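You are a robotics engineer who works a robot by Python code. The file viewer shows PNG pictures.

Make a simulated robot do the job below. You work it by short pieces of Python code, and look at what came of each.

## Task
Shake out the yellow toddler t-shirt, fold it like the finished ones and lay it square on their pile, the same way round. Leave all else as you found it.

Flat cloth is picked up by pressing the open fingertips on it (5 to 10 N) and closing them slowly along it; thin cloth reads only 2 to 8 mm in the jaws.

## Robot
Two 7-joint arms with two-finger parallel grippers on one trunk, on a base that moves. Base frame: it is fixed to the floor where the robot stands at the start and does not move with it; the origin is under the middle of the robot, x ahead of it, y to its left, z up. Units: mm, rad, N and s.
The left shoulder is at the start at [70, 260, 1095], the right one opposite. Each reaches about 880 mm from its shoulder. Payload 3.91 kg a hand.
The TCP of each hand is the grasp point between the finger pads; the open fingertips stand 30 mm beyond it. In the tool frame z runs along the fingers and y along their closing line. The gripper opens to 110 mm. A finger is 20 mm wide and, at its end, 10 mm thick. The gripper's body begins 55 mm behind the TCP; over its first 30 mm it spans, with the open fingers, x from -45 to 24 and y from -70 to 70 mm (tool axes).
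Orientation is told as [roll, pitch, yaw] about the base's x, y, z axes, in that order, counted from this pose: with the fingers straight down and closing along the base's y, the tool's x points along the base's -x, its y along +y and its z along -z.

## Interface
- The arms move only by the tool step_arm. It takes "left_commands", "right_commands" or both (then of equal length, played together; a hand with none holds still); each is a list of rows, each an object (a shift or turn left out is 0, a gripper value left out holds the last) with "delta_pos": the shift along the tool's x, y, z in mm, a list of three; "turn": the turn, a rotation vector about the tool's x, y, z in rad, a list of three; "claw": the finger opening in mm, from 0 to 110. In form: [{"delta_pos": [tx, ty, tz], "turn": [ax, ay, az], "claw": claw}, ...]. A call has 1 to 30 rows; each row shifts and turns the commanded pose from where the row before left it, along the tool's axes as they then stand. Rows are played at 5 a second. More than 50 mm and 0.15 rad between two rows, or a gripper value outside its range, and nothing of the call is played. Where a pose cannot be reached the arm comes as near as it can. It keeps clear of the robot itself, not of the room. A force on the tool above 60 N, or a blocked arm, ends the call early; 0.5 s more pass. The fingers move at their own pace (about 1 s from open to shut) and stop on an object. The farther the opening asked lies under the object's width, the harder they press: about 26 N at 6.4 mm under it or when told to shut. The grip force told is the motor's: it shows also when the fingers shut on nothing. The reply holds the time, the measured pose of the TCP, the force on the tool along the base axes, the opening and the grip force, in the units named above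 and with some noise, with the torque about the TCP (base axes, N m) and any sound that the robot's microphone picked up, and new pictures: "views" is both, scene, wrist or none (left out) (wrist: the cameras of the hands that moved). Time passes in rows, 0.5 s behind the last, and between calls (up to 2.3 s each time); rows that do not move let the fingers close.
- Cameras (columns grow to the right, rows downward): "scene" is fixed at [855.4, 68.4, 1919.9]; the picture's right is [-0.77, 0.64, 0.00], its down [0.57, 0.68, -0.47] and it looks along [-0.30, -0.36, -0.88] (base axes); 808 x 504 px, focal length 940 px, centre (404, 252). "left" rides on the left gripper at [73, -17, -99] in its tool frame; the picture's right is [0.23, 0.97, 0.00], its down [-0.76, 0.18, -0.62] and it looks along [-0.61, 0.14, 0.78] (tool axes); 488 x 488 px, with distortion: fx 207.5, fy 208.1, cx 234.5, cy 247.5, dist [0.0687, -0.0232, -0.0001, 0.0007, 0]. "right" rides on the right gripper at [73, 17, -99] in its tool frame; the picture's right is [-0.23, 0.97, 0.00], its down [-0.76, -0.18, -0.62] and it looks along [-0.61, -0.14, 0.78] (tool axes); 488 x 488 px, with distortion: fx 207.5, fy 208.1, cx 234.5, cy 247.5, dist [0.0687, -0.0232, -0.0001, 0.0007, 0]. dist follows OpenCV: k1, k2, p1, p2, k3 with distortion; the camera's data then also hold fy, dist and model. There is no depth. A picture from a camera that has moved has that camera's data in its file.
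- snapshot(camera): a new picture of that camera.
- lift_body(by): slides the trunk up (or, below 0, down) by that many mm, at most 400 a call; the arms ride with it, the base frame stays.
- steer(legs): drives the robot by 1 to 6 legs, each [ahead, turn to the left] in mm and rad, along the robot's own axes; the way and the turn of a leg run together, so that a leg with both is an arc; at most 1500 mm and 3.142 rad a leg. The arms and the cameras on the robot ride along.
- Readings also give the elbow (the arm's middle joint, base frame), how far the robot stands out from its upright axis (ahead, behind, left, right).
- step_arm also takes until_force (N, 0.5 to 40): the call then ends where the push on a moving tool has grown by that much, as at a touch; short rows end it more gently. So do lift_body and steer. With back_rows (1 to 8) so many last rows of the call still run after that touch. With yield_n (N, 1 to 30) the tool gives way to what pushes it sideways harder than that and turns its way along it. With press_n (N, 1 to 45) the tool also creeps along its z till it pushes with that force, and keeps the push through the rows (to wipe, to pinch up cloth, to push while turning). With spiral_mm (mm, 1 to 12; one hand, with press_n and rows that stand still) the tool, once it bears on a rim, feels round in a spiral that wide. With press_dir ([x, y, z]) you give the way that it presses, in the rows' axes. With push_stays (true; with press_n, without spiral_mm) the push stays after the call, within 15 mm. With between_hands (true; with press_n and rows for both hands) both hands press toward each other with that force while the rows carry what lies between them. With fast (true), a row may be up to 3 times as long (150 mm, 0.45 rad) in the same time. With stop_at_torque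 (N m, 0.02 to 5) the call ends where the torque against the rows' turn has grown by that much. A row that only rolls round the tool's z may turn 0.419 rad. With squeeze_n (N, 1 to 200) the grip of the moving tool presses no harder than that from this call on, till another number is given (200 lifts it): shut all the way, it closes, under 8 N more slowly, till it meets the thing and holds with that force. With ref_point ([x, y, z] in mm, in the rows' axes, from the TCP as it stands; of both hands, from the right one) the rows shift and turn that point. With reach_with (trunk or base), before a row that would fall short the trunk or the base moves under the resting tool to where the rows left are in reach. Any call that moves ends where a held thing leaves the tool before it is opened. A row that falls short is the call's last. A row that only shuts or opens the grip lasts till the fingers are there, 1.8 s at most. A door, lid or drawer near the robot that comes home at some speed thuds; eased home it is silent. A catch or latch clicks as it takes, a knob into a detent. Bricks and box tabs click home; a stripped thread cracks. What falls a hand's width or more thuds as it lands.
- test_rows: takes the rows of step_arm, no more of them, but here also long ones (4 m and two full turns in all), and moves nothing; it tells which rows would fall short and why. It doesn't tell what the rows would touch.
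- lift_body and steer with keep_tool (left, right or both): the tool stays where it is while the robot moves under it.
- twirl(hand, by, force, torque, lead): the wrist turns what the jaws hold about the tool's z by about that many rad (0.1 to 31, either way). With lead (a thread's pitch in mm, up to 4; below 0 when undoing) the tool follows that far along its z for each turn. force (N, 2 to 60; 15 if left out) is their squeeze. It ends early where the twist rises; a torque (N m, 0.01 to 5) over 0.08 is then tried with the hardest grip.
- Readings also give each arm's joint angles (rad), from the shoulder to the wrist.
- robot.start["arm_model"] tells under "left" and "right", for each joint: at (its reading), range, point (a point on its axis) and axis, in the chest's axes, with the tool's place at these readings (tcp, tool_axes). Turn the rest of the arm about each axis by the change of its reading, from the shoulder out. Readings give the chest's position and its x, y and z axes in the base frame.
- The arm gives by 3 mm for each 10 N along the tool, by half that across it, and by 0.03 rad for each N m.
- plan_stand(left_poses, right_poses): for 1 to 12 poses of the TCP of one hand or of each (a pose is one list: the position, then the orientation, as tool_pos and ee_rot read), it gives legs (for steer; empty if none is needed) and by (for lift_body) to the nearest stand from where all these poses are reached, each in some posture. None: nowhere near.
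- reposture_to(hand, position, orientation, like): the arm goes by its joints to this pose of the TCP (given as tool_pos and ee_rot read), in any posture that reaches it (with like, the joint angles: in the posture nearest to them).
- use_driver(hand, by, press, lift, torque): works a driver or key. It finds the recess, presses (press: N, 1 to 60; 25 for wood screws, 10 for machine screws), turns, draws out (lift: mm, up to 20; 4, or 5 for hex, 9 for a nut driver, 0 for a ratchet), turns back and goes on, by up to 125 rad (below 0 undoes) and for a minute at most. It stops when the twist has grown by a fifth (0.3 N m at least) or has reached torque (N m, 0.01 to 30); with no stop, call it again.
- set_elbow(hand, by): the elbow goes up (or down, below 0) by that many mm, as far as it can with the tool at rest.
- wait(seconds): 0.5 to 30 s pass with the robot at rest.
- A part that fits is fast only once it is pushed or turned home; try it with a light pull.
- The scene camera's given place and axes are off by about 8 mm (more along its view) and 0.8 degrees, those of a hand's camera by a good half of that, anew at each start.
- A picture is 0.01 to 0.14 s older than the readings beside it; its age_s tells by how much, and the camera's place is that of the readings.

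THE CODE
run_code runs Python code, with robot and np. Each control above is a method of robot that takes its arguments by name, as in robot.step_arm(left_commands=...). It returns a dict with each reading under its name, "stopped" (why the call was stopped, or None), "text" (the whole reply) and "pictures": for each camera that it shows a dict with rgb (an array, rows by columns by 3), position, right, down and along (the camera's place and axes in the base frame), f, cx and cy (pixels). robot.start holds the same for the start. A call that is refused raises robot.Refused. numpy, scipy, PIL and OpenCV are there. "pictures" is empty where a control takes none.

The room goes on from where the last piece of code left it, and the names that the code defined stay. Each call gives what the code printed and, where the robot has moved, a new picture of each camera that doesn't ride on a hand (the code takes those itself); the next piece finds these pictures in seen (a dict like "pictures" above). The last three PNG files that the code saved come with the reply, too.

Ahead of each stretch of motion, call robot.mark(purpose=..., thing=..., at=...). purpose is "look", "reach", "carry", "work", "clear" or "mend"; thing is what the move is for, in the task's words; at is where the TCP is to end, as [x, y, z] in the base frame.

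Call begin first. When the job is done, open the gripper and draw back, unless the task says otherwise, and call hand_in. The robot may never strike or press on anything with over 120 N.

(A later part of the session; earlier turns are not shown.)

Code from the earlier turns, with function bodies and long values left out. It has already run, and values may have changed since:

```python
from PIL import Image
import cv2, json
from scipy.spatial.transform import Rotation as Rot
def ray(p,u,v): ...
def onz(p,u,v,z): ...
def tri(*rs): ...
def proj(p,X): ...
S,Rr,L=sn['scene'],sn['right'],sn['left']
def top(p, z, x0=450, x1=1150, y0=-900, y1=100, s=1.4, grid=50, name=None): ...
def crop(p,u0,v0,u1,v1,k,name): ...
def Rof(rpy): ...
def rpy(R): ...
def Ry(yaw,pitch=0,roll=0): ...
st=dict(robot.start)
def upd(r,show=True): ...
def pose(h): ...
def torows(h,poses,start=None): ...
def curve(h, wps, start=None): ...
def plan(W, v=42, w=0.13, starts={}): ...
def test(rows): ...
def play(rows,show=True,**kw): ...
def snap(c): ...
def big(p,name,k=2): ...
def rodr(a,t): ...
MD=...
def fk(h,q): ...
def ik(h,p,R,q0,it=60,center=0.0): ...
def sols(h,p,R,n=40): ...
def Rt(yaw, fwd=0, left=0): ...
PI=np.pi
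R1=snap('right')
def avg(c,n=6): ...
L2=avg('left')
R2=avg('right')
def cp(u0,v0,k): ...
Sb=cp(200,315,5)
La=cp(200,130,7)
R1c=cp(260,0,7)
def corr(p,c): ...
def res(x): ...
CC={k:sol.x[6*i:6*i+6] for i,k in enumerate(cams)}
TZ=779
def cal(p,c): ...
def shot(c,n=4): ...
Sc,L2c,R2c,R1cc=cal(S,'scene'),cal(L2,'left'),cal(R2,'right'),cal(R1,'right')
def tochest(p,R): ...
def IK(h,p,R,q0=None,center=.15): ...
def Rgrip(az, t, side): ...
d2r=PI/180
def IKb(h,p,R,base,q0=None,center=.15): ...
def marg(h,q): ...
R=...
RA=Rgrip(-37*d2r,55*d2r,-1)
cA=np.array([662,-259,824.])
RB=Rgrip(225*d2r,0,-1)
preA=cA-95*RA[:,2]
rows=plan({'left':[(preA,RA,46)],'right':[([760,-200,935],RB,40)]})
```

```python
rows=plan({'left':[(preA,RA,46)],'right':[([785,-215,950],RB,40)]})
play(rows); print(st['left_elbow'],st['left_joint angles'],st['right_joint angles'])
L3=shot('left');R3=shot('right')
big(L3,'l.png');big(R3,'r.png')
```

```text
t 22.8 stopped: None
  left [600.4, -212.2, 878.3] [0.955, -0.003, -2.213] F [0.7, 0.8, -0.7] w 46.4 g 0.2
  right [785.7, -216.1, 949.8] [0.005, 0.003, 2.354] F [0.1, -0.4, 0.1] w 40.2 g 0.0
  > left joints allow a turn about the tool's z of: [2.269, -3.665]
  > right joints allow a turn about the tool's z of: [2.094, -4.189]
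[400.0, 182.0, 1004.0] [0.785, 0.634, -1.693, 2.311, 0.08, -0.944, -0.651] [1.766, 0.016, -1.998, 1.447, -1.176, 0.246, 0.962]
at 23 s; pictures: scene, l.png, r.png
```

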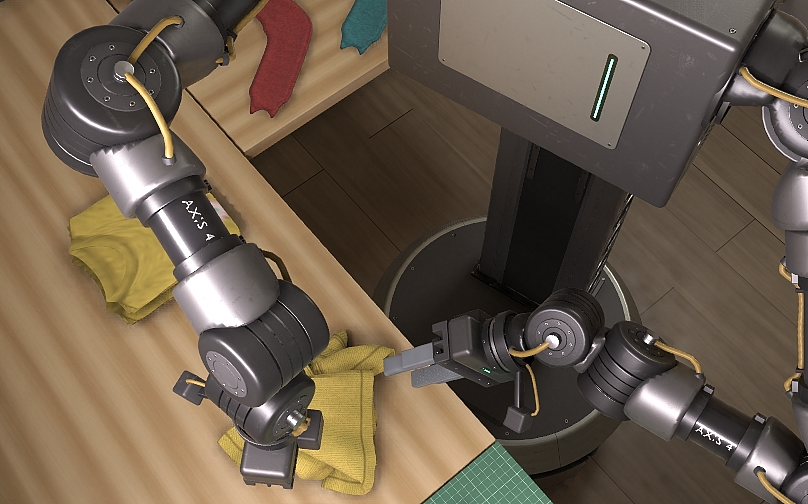

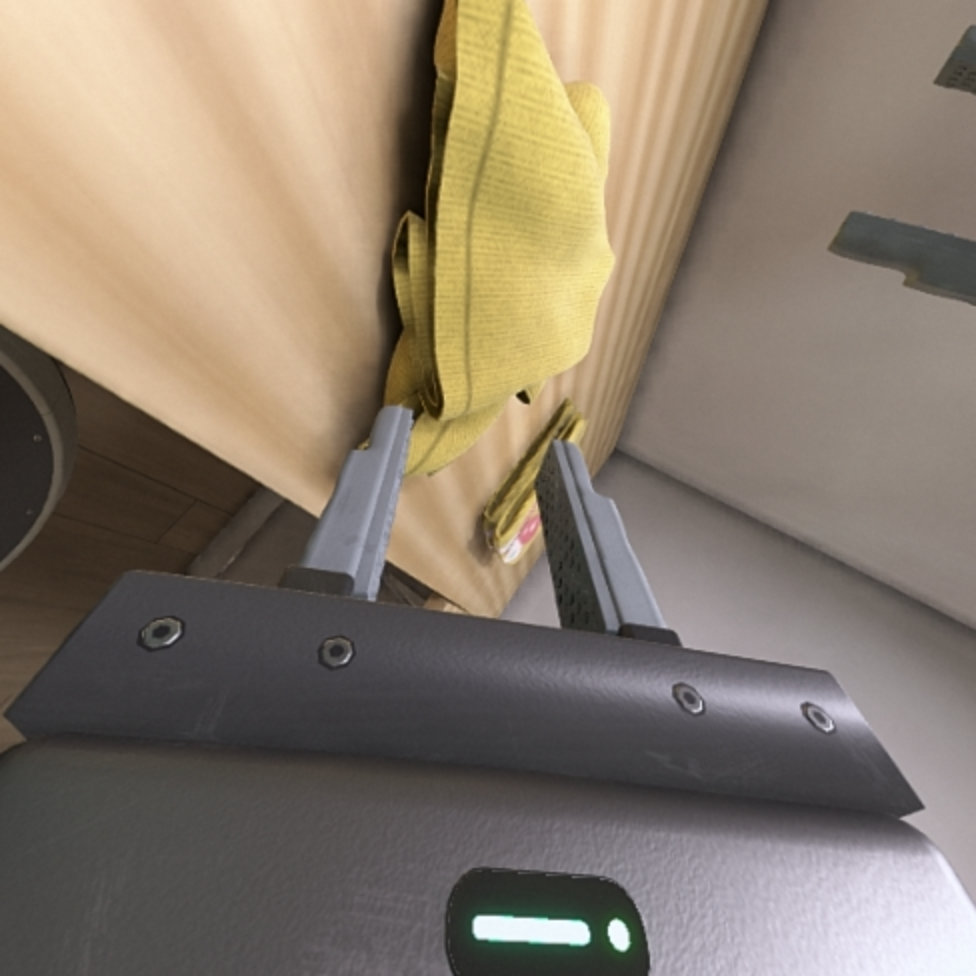

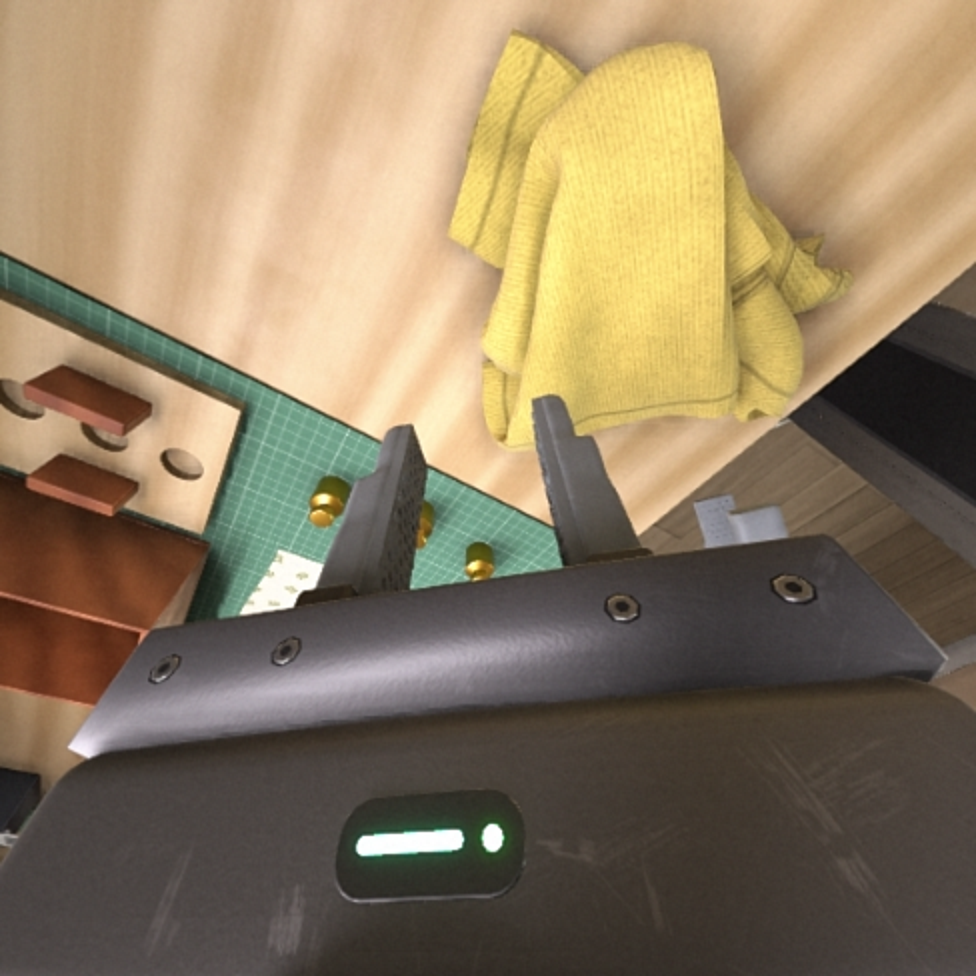

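```python
def draw(p,pts,box,k,name,lines=()):
    u0,v0,u1,v1=box
    im=np.array(Image.fromarray(p['rgb'][v0:v1,u0:u1]).resize((int((u1-u0)*k),int((v1-v0)*k)),Image.BICUBIC))
    f=lambda P:tuple(int(round(a)) for a in ((float(proj(p,P)[0])-u0+.5)*k-.5,(float(proj(p,P)[1])-v0+.5)*k-.5))
    for P in pts: cv2.circle(im,f(P),4,(255,0,0),-1)
    for Lq in lines: cv2.polylines(im,[np.array([f(P) for P in Lq])],True,(0,0,255),1,cv2.LINE_AA)
    Image.fromarray(im).save(name)
def tips(c,R,w): return [[c+R@np.array([x,s*y,0]) for x,y in((-10,w/2),(10,w/2),(10,w/2+10),(-10,w/2+10))] for s in(1,-1)]
pts=[np.array(x) for x in([634.4,-262.7,823.1],[646.8,-271.1,826.7],[729.2,-165,804.3],[767.7,-197.5,783.7])]
pl,Rl=pose('left');pr,Rr_=pose('right')
draw(L3,pts,(170,60,310,250),5.5,'a.png',tips(cA,RA,46)+tips(pl+30*Rl[:,2],Rl,46.4))
draw(R3,pts,(190,130,420,240),5.5,'b.png',tips(pr+30*Rr_[:,2],Rr_,40.2))
```

```text
at 23 s; pictures: a.png, b.png
```

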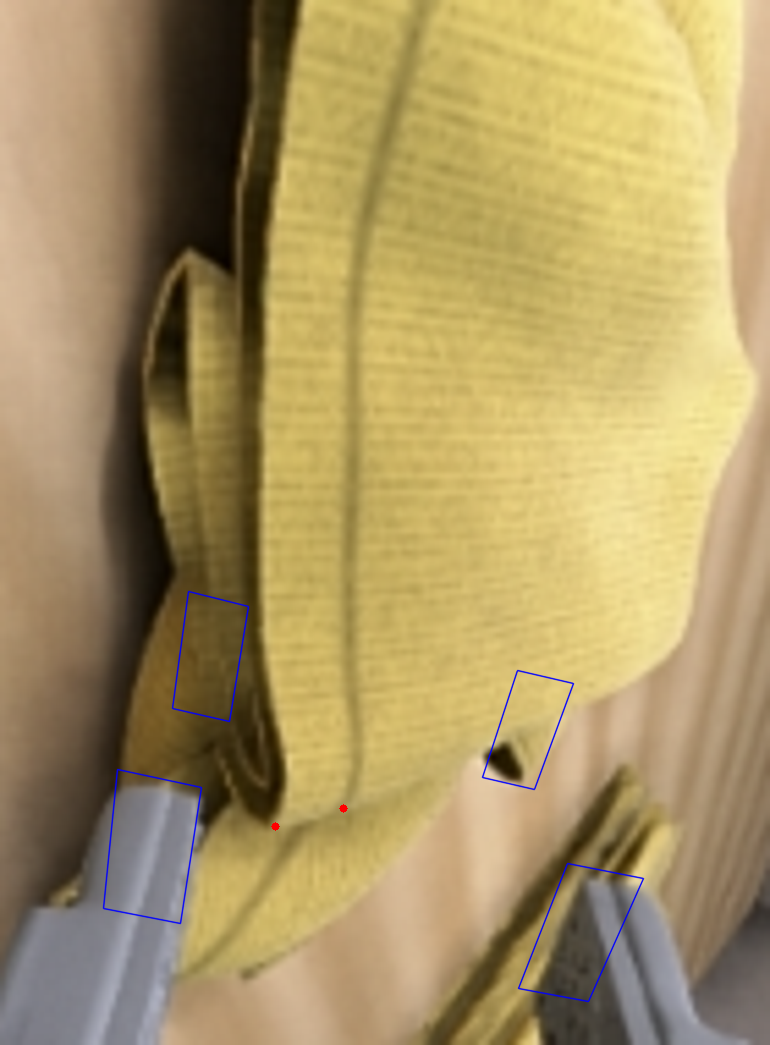

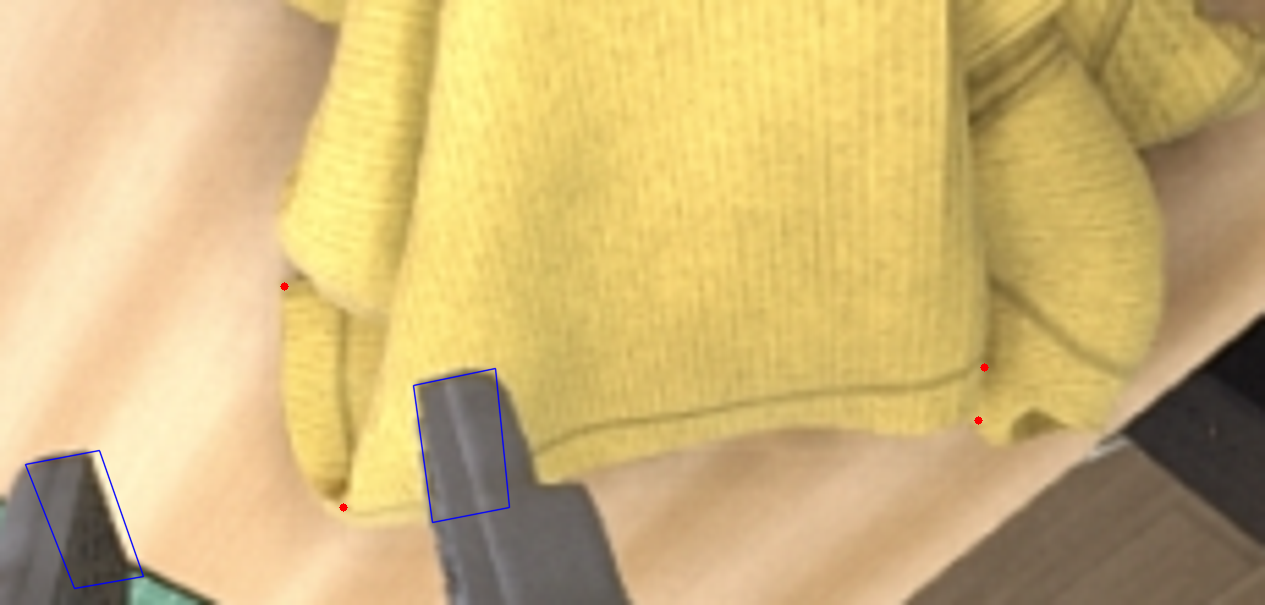

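```python
L3=shot('left',12)
im=L3['rgb'][165:225,190:240].astype(float); im=(255*(im/255)**.6).astype(np.uint8)
Image.fromarray(im).resize((900,1080),Image.BICUBIC).save('a.png')
c3=cp(170,60,5.5)
print('cuff end',tri(ray(L3,*c3(190,250)),ray(R1cc,*R1c(205,45))))
print('A',tri(ray(L3,*c3(277,820)),ray(R1cc,*R1c(588,203)),ray(Sc,*Sb(866,277))))
# hem edge height: rays of the left picture against the upright sheet through the hem as the scene camera sees it
hs=[ray(Sc,*Sb(x,y)) for x,y in((866,280),(864,400),(864,500),(866,600),(878,720))]
for uv in[(270,700),(260,550),(262,400),(270,250),(290,80),(243,600),(238,400),(238,200)]:
    o,d=ray(L3,*c3(*uv)); n=np.cross(hs[0][1],hs[3][1]); t=((hs[0][0]-o)@n)/(d@n); print(uv,(o+t*d).round(1))
```

```text
cuff end (array([ 685.17, -209.54,  783.41]), [np.float64(0.6677521767812418), np.float64(0.6677521767811989)])
A (array([ 634.72, -262.85,  822.87]), [np.float64(0.746821643755724), np.float64(0.7072272959425944), np.float64(0.34938455178521266)])
(270, 700) [ 646.8 -247.3  816.9]
(260, 550) [ 659.9 -231.1  809.5]
(262, 400) [ 671.9 -216.3  805.1]
(270, 250) [ 682.5 -202.9  802.3]
(290, 80) [ 693.3 -189.4  801.2]
(243, 600) [ 654.9 -237.6  807.9]
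(238, 400) [ 671.2 -217.4  800.8]
(238, 200) [ 685.1 -200.   795.5]
at 23 s; pictures: a.png
```

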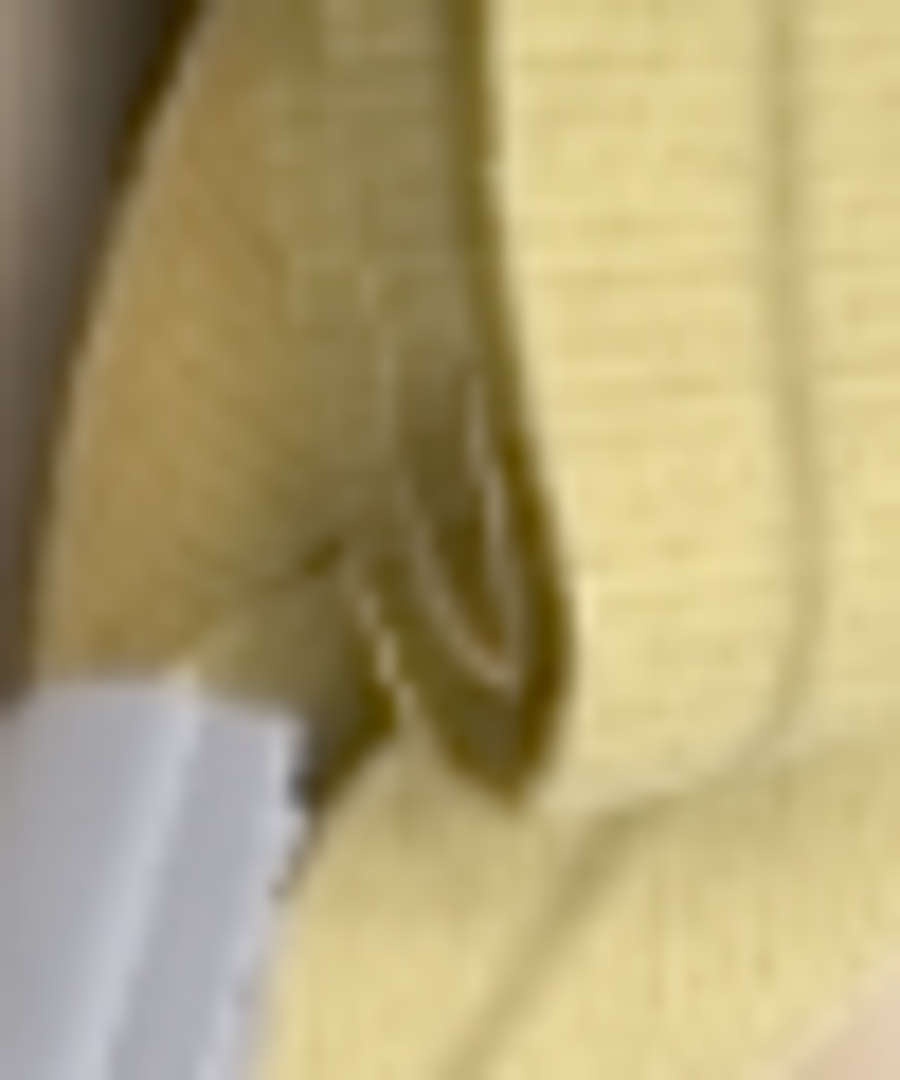

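```python
B=np.array([767.7,-197.5,0]); e=np.array([-.6,.8,0]); m=np.array([-.8,-.6,0]); Z=np.array([0,0,1.])
RB=Rgrip(217*d2r,0,-1); RA2=Rgrip(-37*d2r,0,-1)
g=lambda mm,z:B+14*e+mm*m+(z+30)*Z
robot.mark(purpose='reach',thing='yellow toddler t-shirt (hem corner)',at=list(g(11,TZ+8)))
wl=np.array([615,-110,945.])
rows=plan({'left':[(wl,RA2,40)],'right':[(g(-10,TZ+45),RB,38)]})
r=test(rows)
if 'every row' in r['text']:
    play(rows)
    rows=plan({'right':[(g(-9,TZ+17),RB,38),(g(11,TZ+11),RB,38)]},v=14)
    play(rows)
    R4=shot('right');L4=shot('left');big(R4,'r.png');big(L4,'l.png')
```

```text
8 rows; every row is in reach
t 24.8 stopped: None
  left [615.0, -110.4, 945.4] [0.005, 0.003, -2.224] F [0.0, 0.0, 0.0] w 40.5 g 0.2
  right [766.7, -179.4, 853.9] [0.0, -0.005, 2.22] F [0.2, 0.2, 0.0] w 37.0 g 0.1
  > left joints allow a turn about the tool's z of: [3.84, -2.094]
  > right joints allow a turn about the tool's z of: [2.094, -4.363]
t 26.0 stopped: None
  left [614.9, -111.2, 945.3] [0.005, 0.003, -2.224] F [-0.1, 0.1, 0.1] w 40.5 g 0.1
  right [750.9, -193.9, 820.2] [-0.005, 0.004, 2.22] F [0.2, -0.2, -0.1] w 37.0 g 0.0
  > right joints allow a turn about the tool's z of: [2.094, -4.363]
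at 26 s; pictures: scene, r.png, l.png
```

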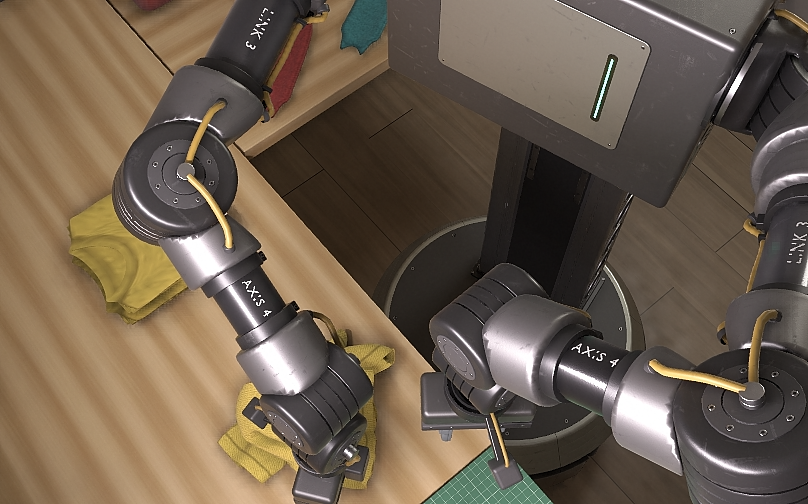

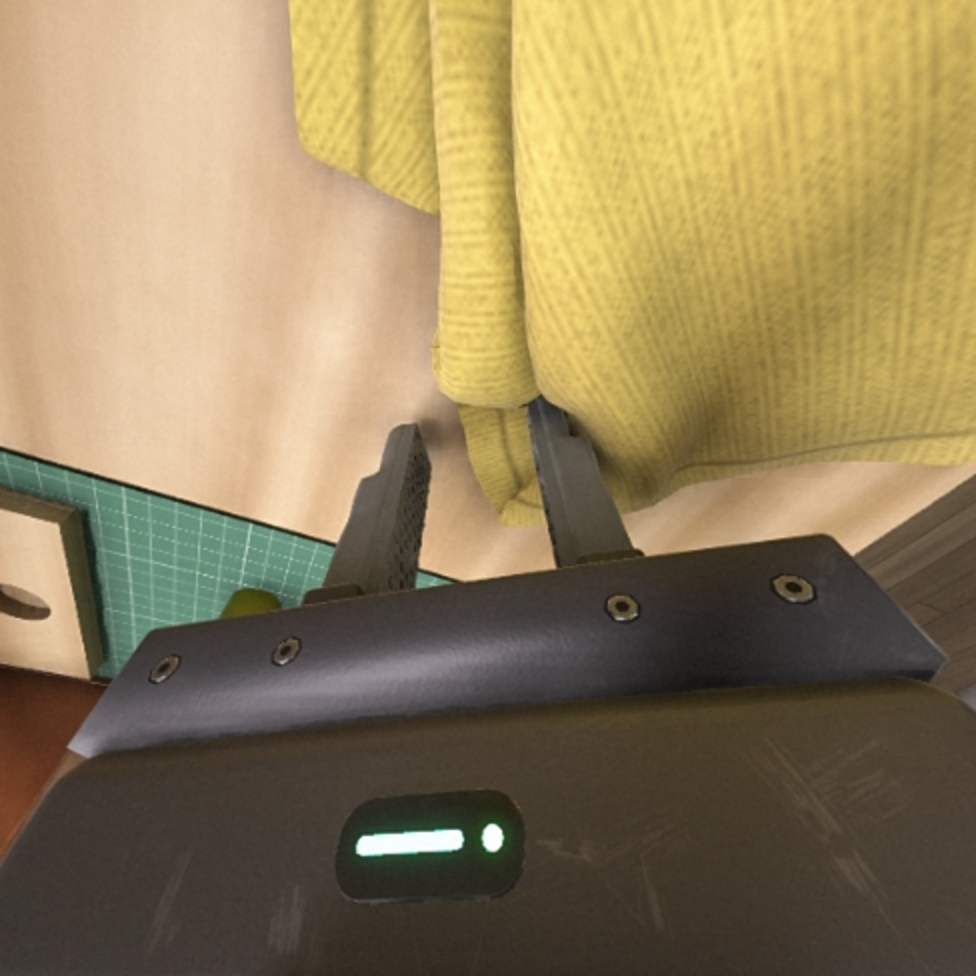

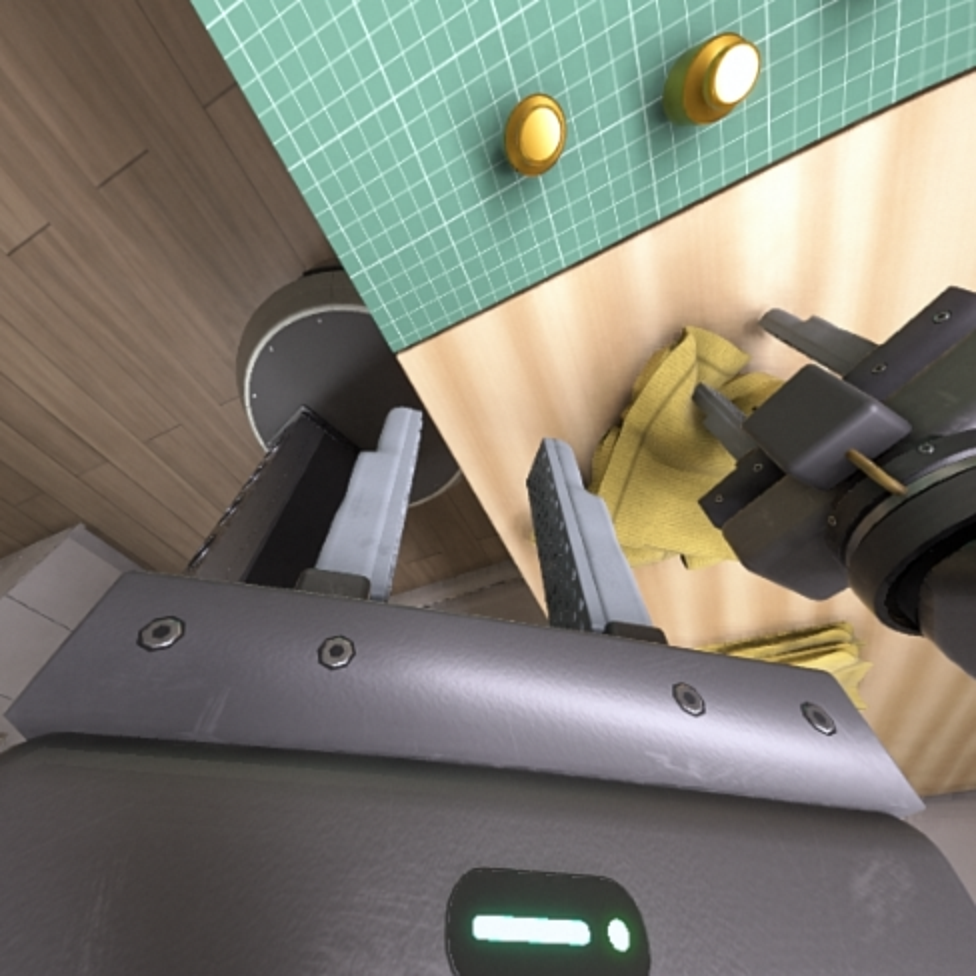

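```python
crop(L4,300,140,410,250,9,'a.png');crop(R4,190,160,330,280,7,'b.png')
```

```text
at 26 s; pictures: a.png, b.png
```

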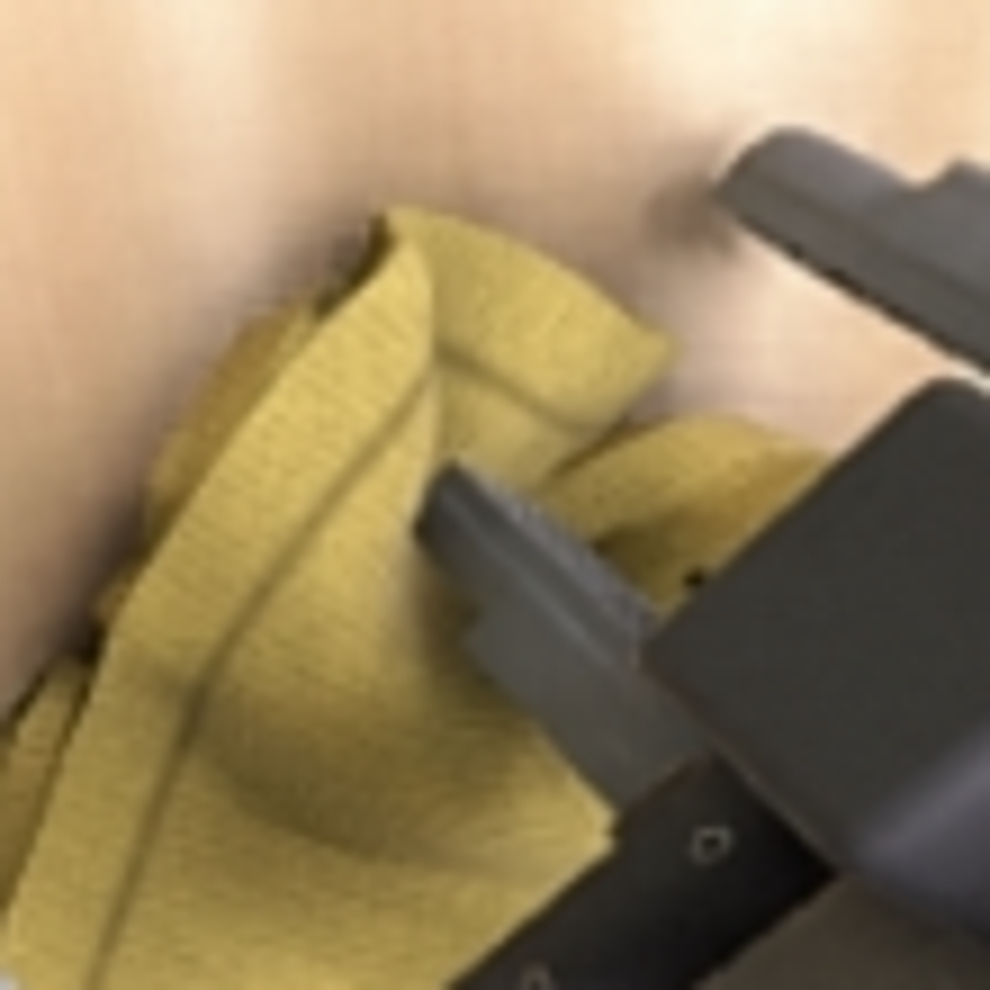

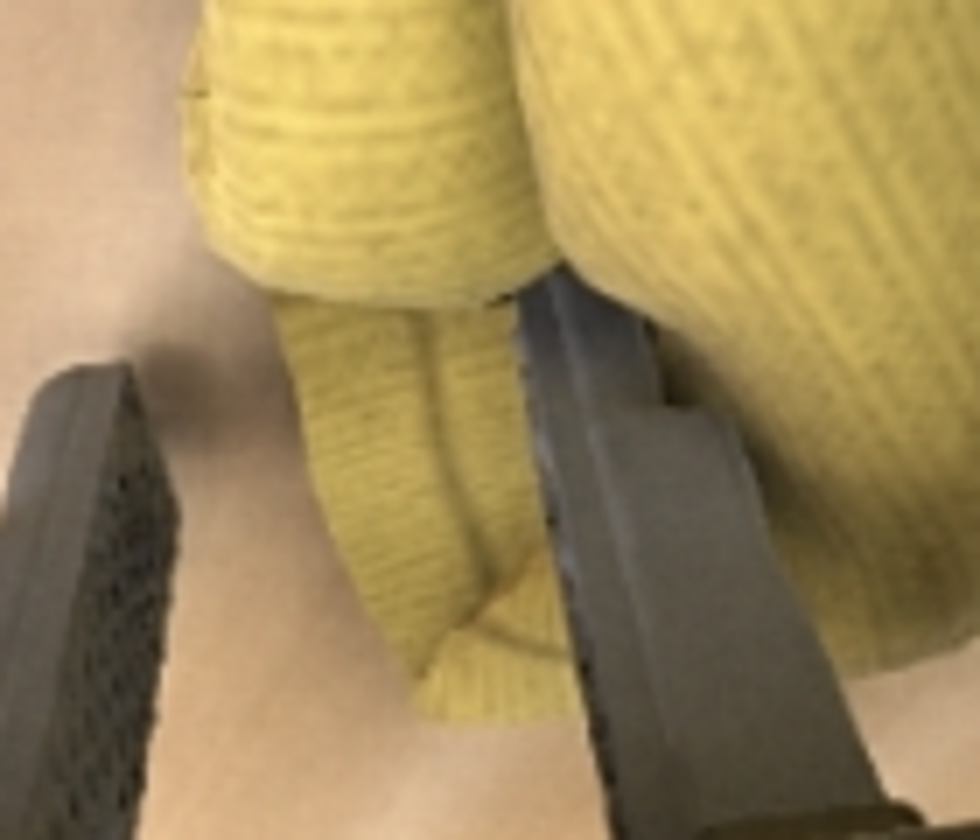

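```python
robot.mark(purpose='work',thing='yellow toddler t-shirt (hem corner)',at=list(g(11,TZ+1)))
z3=[0,0,0]
rows=[{'delta_pos':[0,0,4]},{'delta_pos':[0,0,3]},{'delta_pos':z3},{'delta_pos':z3},{'delta_pos':z3}]+[{'delta_pos':z3,'claw':c} for c in(33,28,23,18,13,6,0,0)]
upd(robot.step_arm(right_commands=rows,press_n=7))
R5=shot('right');L5=shot('left');crop(L5,300,140,410,250,9,'a.png');crop(R5,190,160,330,280,7,'b.png')
```

```text
t 30.0 stopped: None
  left [614.4, -111.0, 945.5] [0.005, 0.005, -2.224] F [0.0, -0.1, 0.2] w 40.5 g 0.0
  right [750.0, -193.1, 812.9] [-0.007, 0.007, 2.217] F [0.1, -0.8, 6.4] w 2.4 g 25.9
  > right joints allow a turn about the tool's z of: [2.094, -4.363]
at 30 s; pictures: scene, a.png, b.png
```

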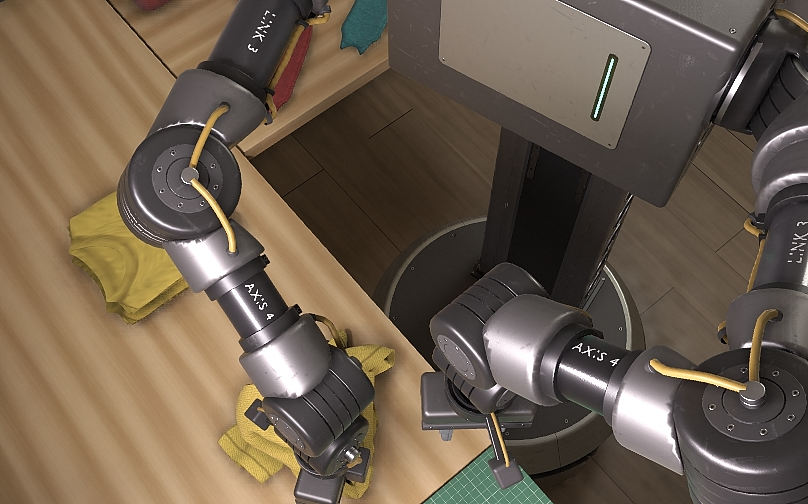

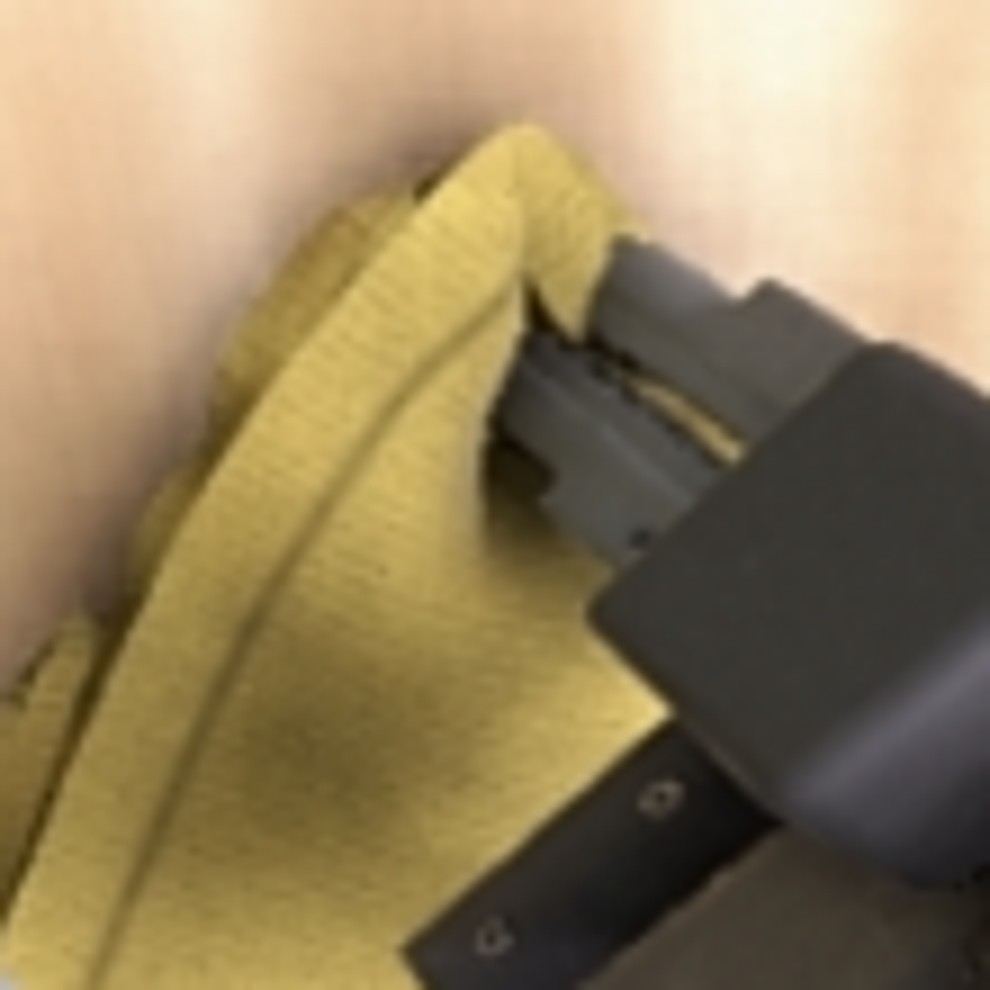

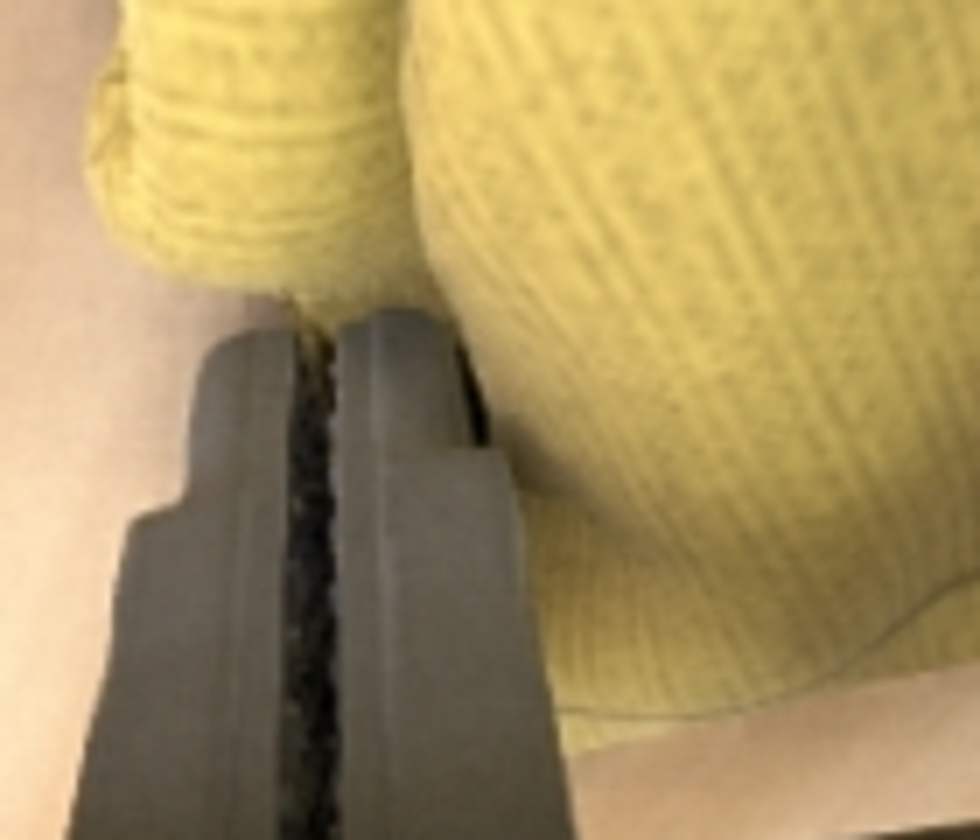

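```python
RR=Rgrip(PI,0,-1)   # closing along x, camera on the right
robot.mark(purpose='work',thing='yellow toddler t-shirt (lift the hem)',at=[770,-330,965])
rows=plan({'right':[([768,-192,870],RB),([775,-250,945],Rgrip(200*d2r,0,-1)),([770,-330,965],RR)]},v=28)
r=test(rows)
play(rows)
R6=shot('right');L6=shot('left');big(R6,'r.png');big(L6,'l.png')
```

```text
9 rows; every row is in reach
t 32.3 stopped: None
  left [614.7, -111.3, 945.4] [0.005, 0.005, -2.224] F [-0.4, 0.1, 0.1] w 40.5 g 0.1
  right [770.7, -331.2, 961.5] [0.002, -0.003, 1.573] F [0.0, 0.1, 0.1] w 2.4 g 25.6
  > right joints allow a turn about the tool's z of: [1.222, -4.887]
at 34 s; pictures: scene, r.png, l.png
```

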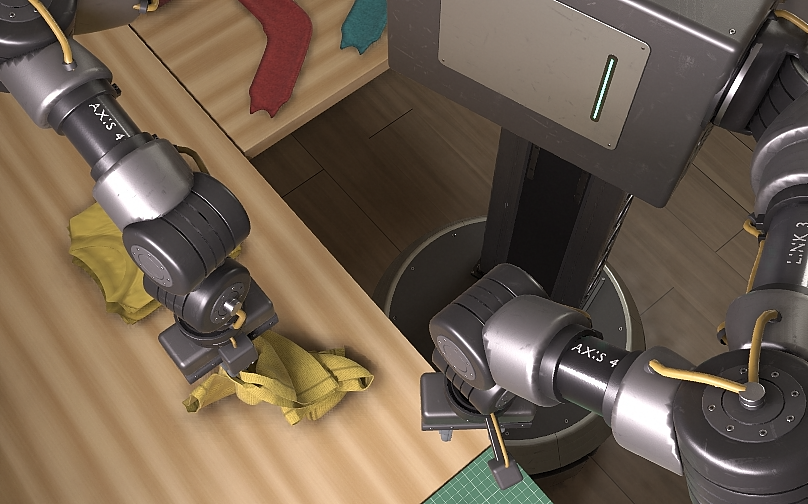

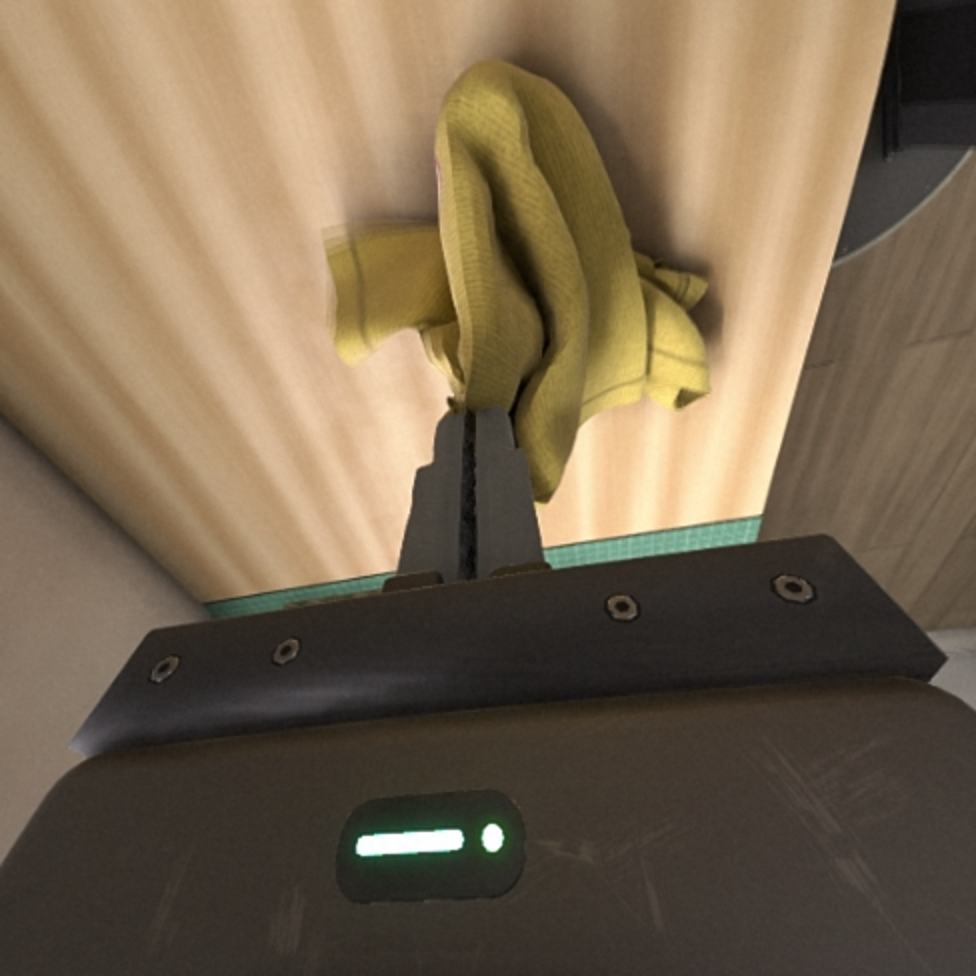

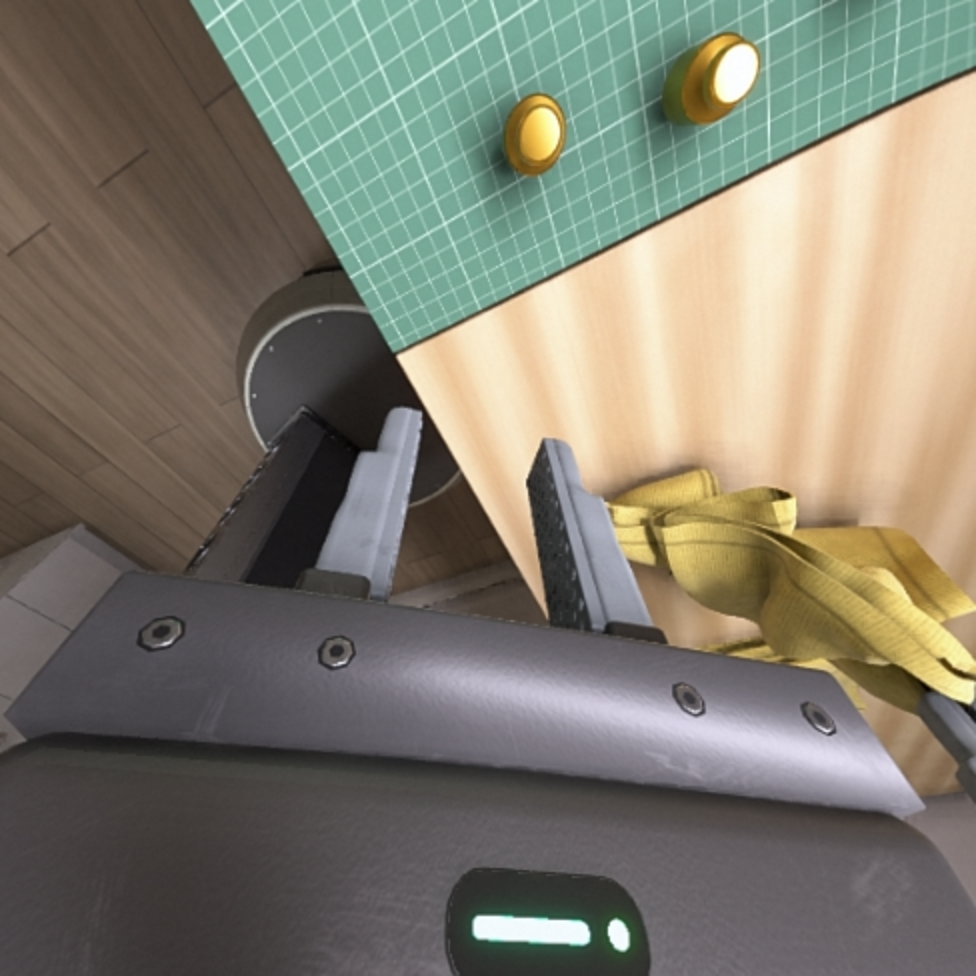

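```python
R6=shot('right');L6=shot('left');S6=shot('scene')
crop(L6,295,215,488,365,6,'a.png');crop(R6,150,20,370,270,4.5,'b.png');crop(S6,175,310,385,435,6,'c.png')
```

```text
at 34 s; pictures: a.png, b.png, c.png
```

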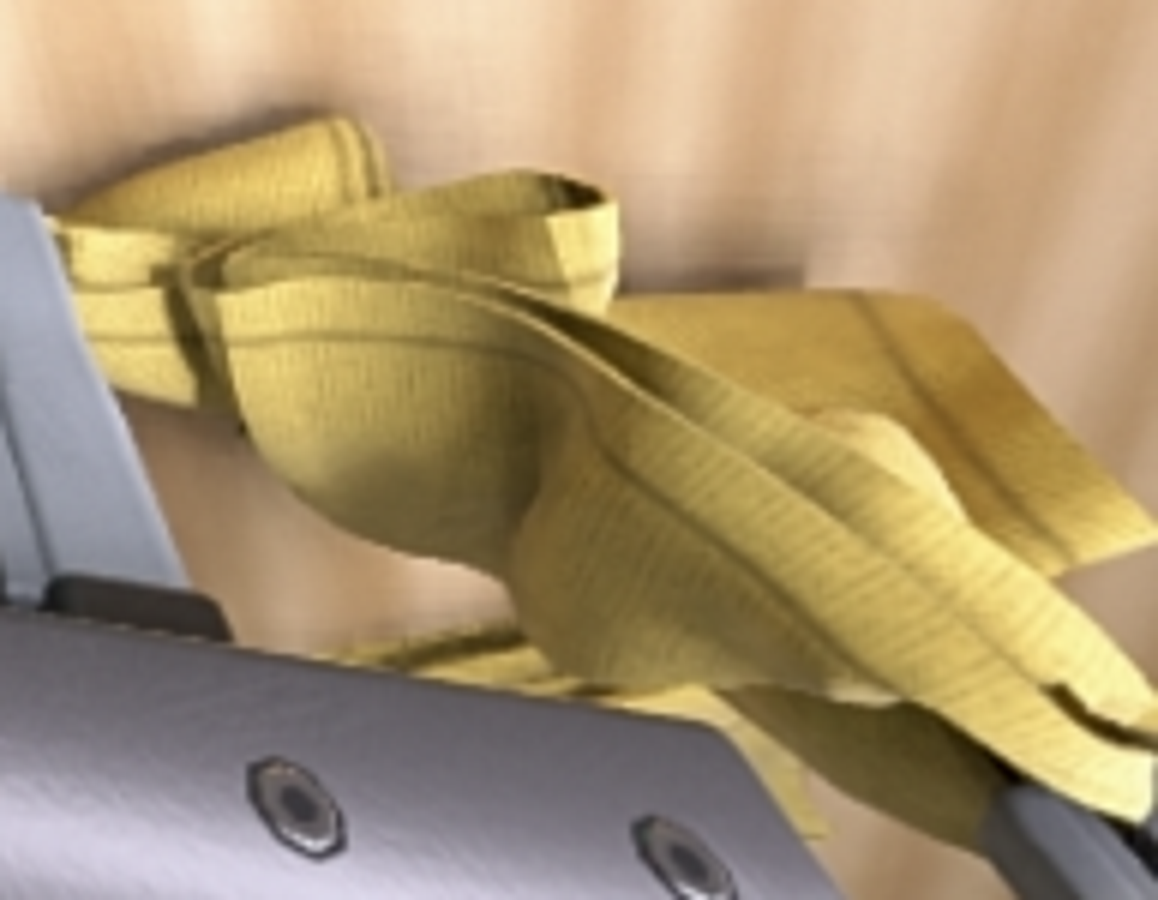

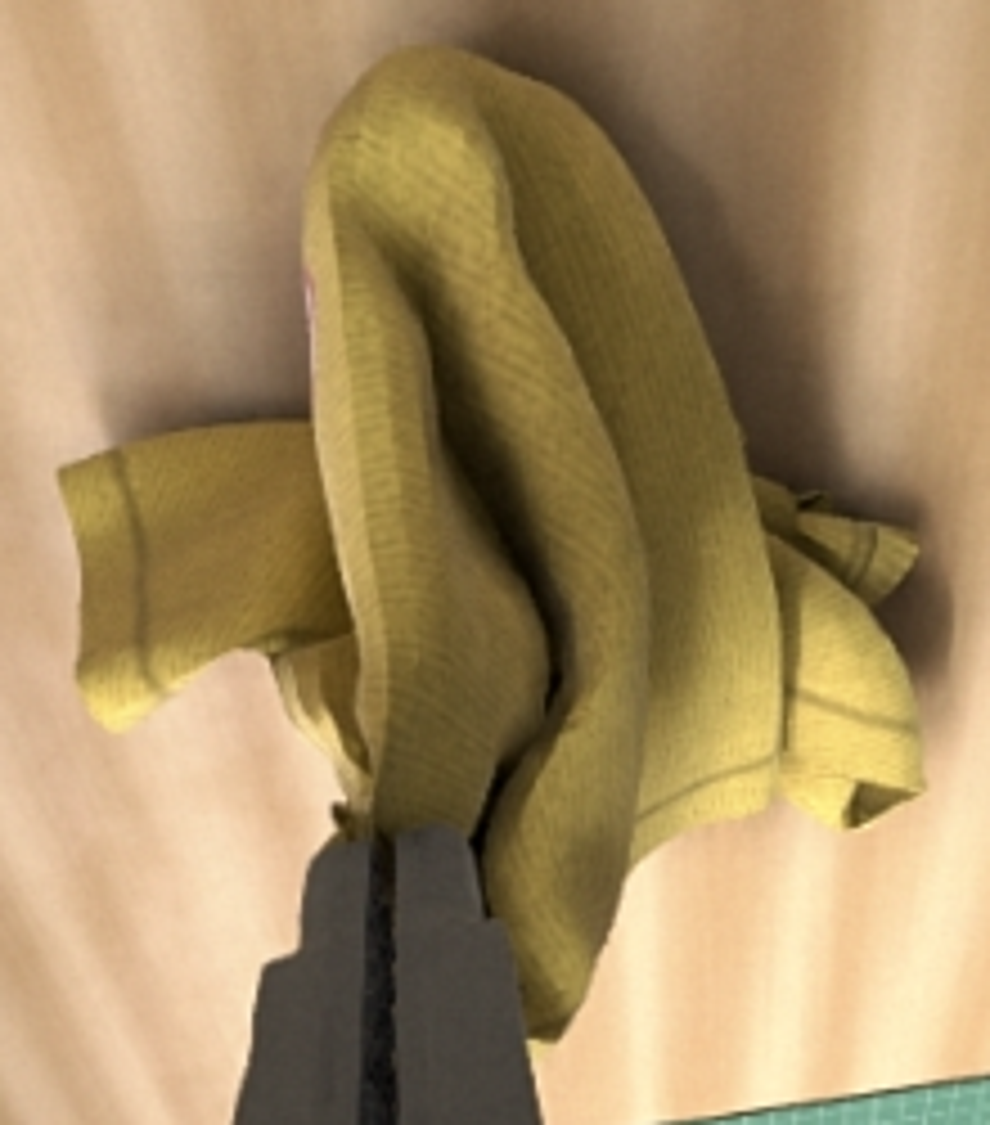

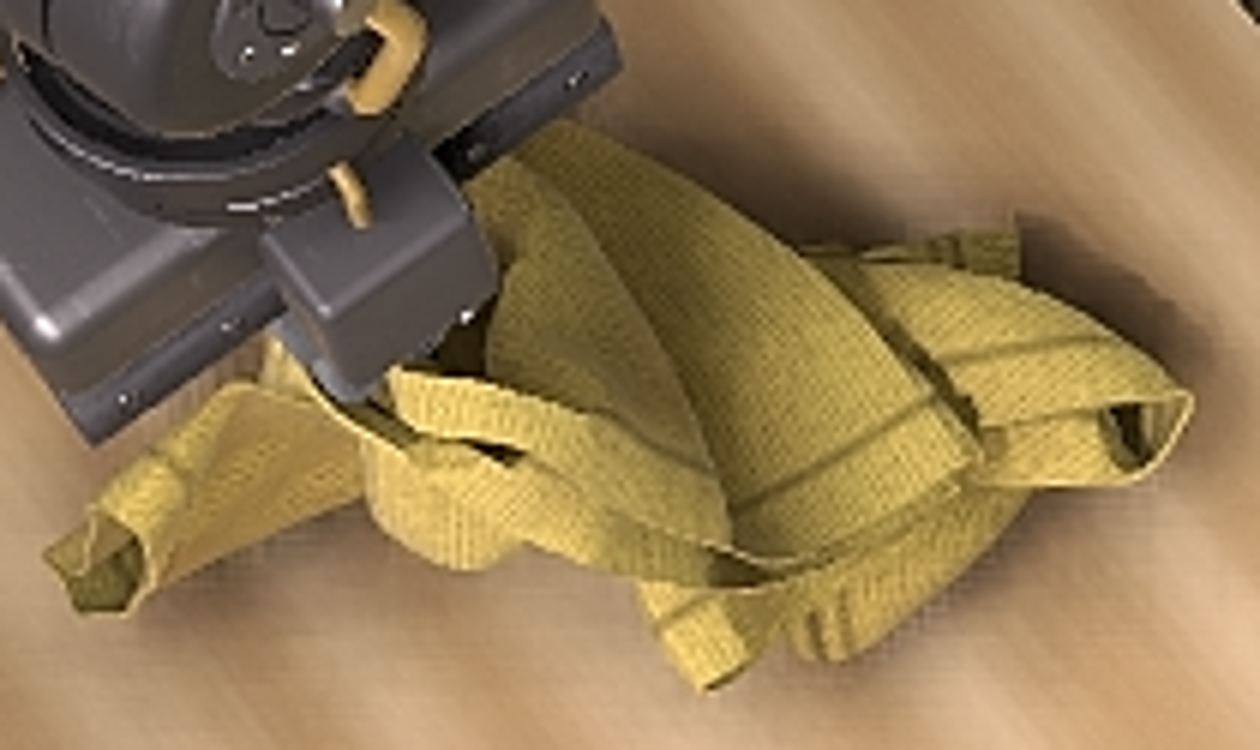

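```python
l6=cp(295,215,6);s6=cp(175,310,6);r6=cp(150,20,4.5)
for n,a,b in[('tip',(615,203),(705,690)),('cornerface',(548,218),(748,665)),('stitch end',(612,272),(660,630)),('stitch2',(565,282),(712,592)),('foldA',(215,293),(980,458)),('collar',(345,120),(832,658)),('cuff2',(70,230),(1190,397))]:
    print(n,tri(ray(L6,*l6(*a)),ray(S6,*s6(*b))))
print('A via right',tri(ray(R6,*r6(772,805)),ray(S6,*s6(980,458))))
crop(L6,340,228,420,288,13,'a.png');crop(S6,265,380,335,432,15,'b.png')
```

```text
tip (array([ 754.79, -263.63,  844.16]), [np.float64(0.7205479572067834), np.float64(0.720547957206972)])
cornerface (array([ 744.39, -263.21,  843.  ]), [np.float64(1.5366156993717976), np.float64(1.5366156993720084)])
stitch end (array([ 753.75, -279.02,  846.94]), [np.float64(1.9177250485527497), np.float64(1.917725048552893)])
stitch2 (array([ 742.95, -276.79,  849.47]), [np.float64(0.05132552374273664), np.float64(0.051325523742623926)])
foldA (array([ 682.49, -270.33,  832.81]), [np.float64(0.26185168701982037), np.float64(0.26185168701987377)])
collar (array([ 725.97, -267.73,  793.9 ]), [np.float64(0.269109801365016), np.float64(0.2691098013650426)])
cuff2 (array([ 649.18, -251.46,  825.59]), [np.float64(10.086447579059595), np.float64(10.086447579059456)])
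A via right (array([ 681.43, -272.25,  826.98]), [np.float64(0.11473840584486501), np.float64(0.11473840584457153)])
at 34 s; pictures: a.png, b.png
```

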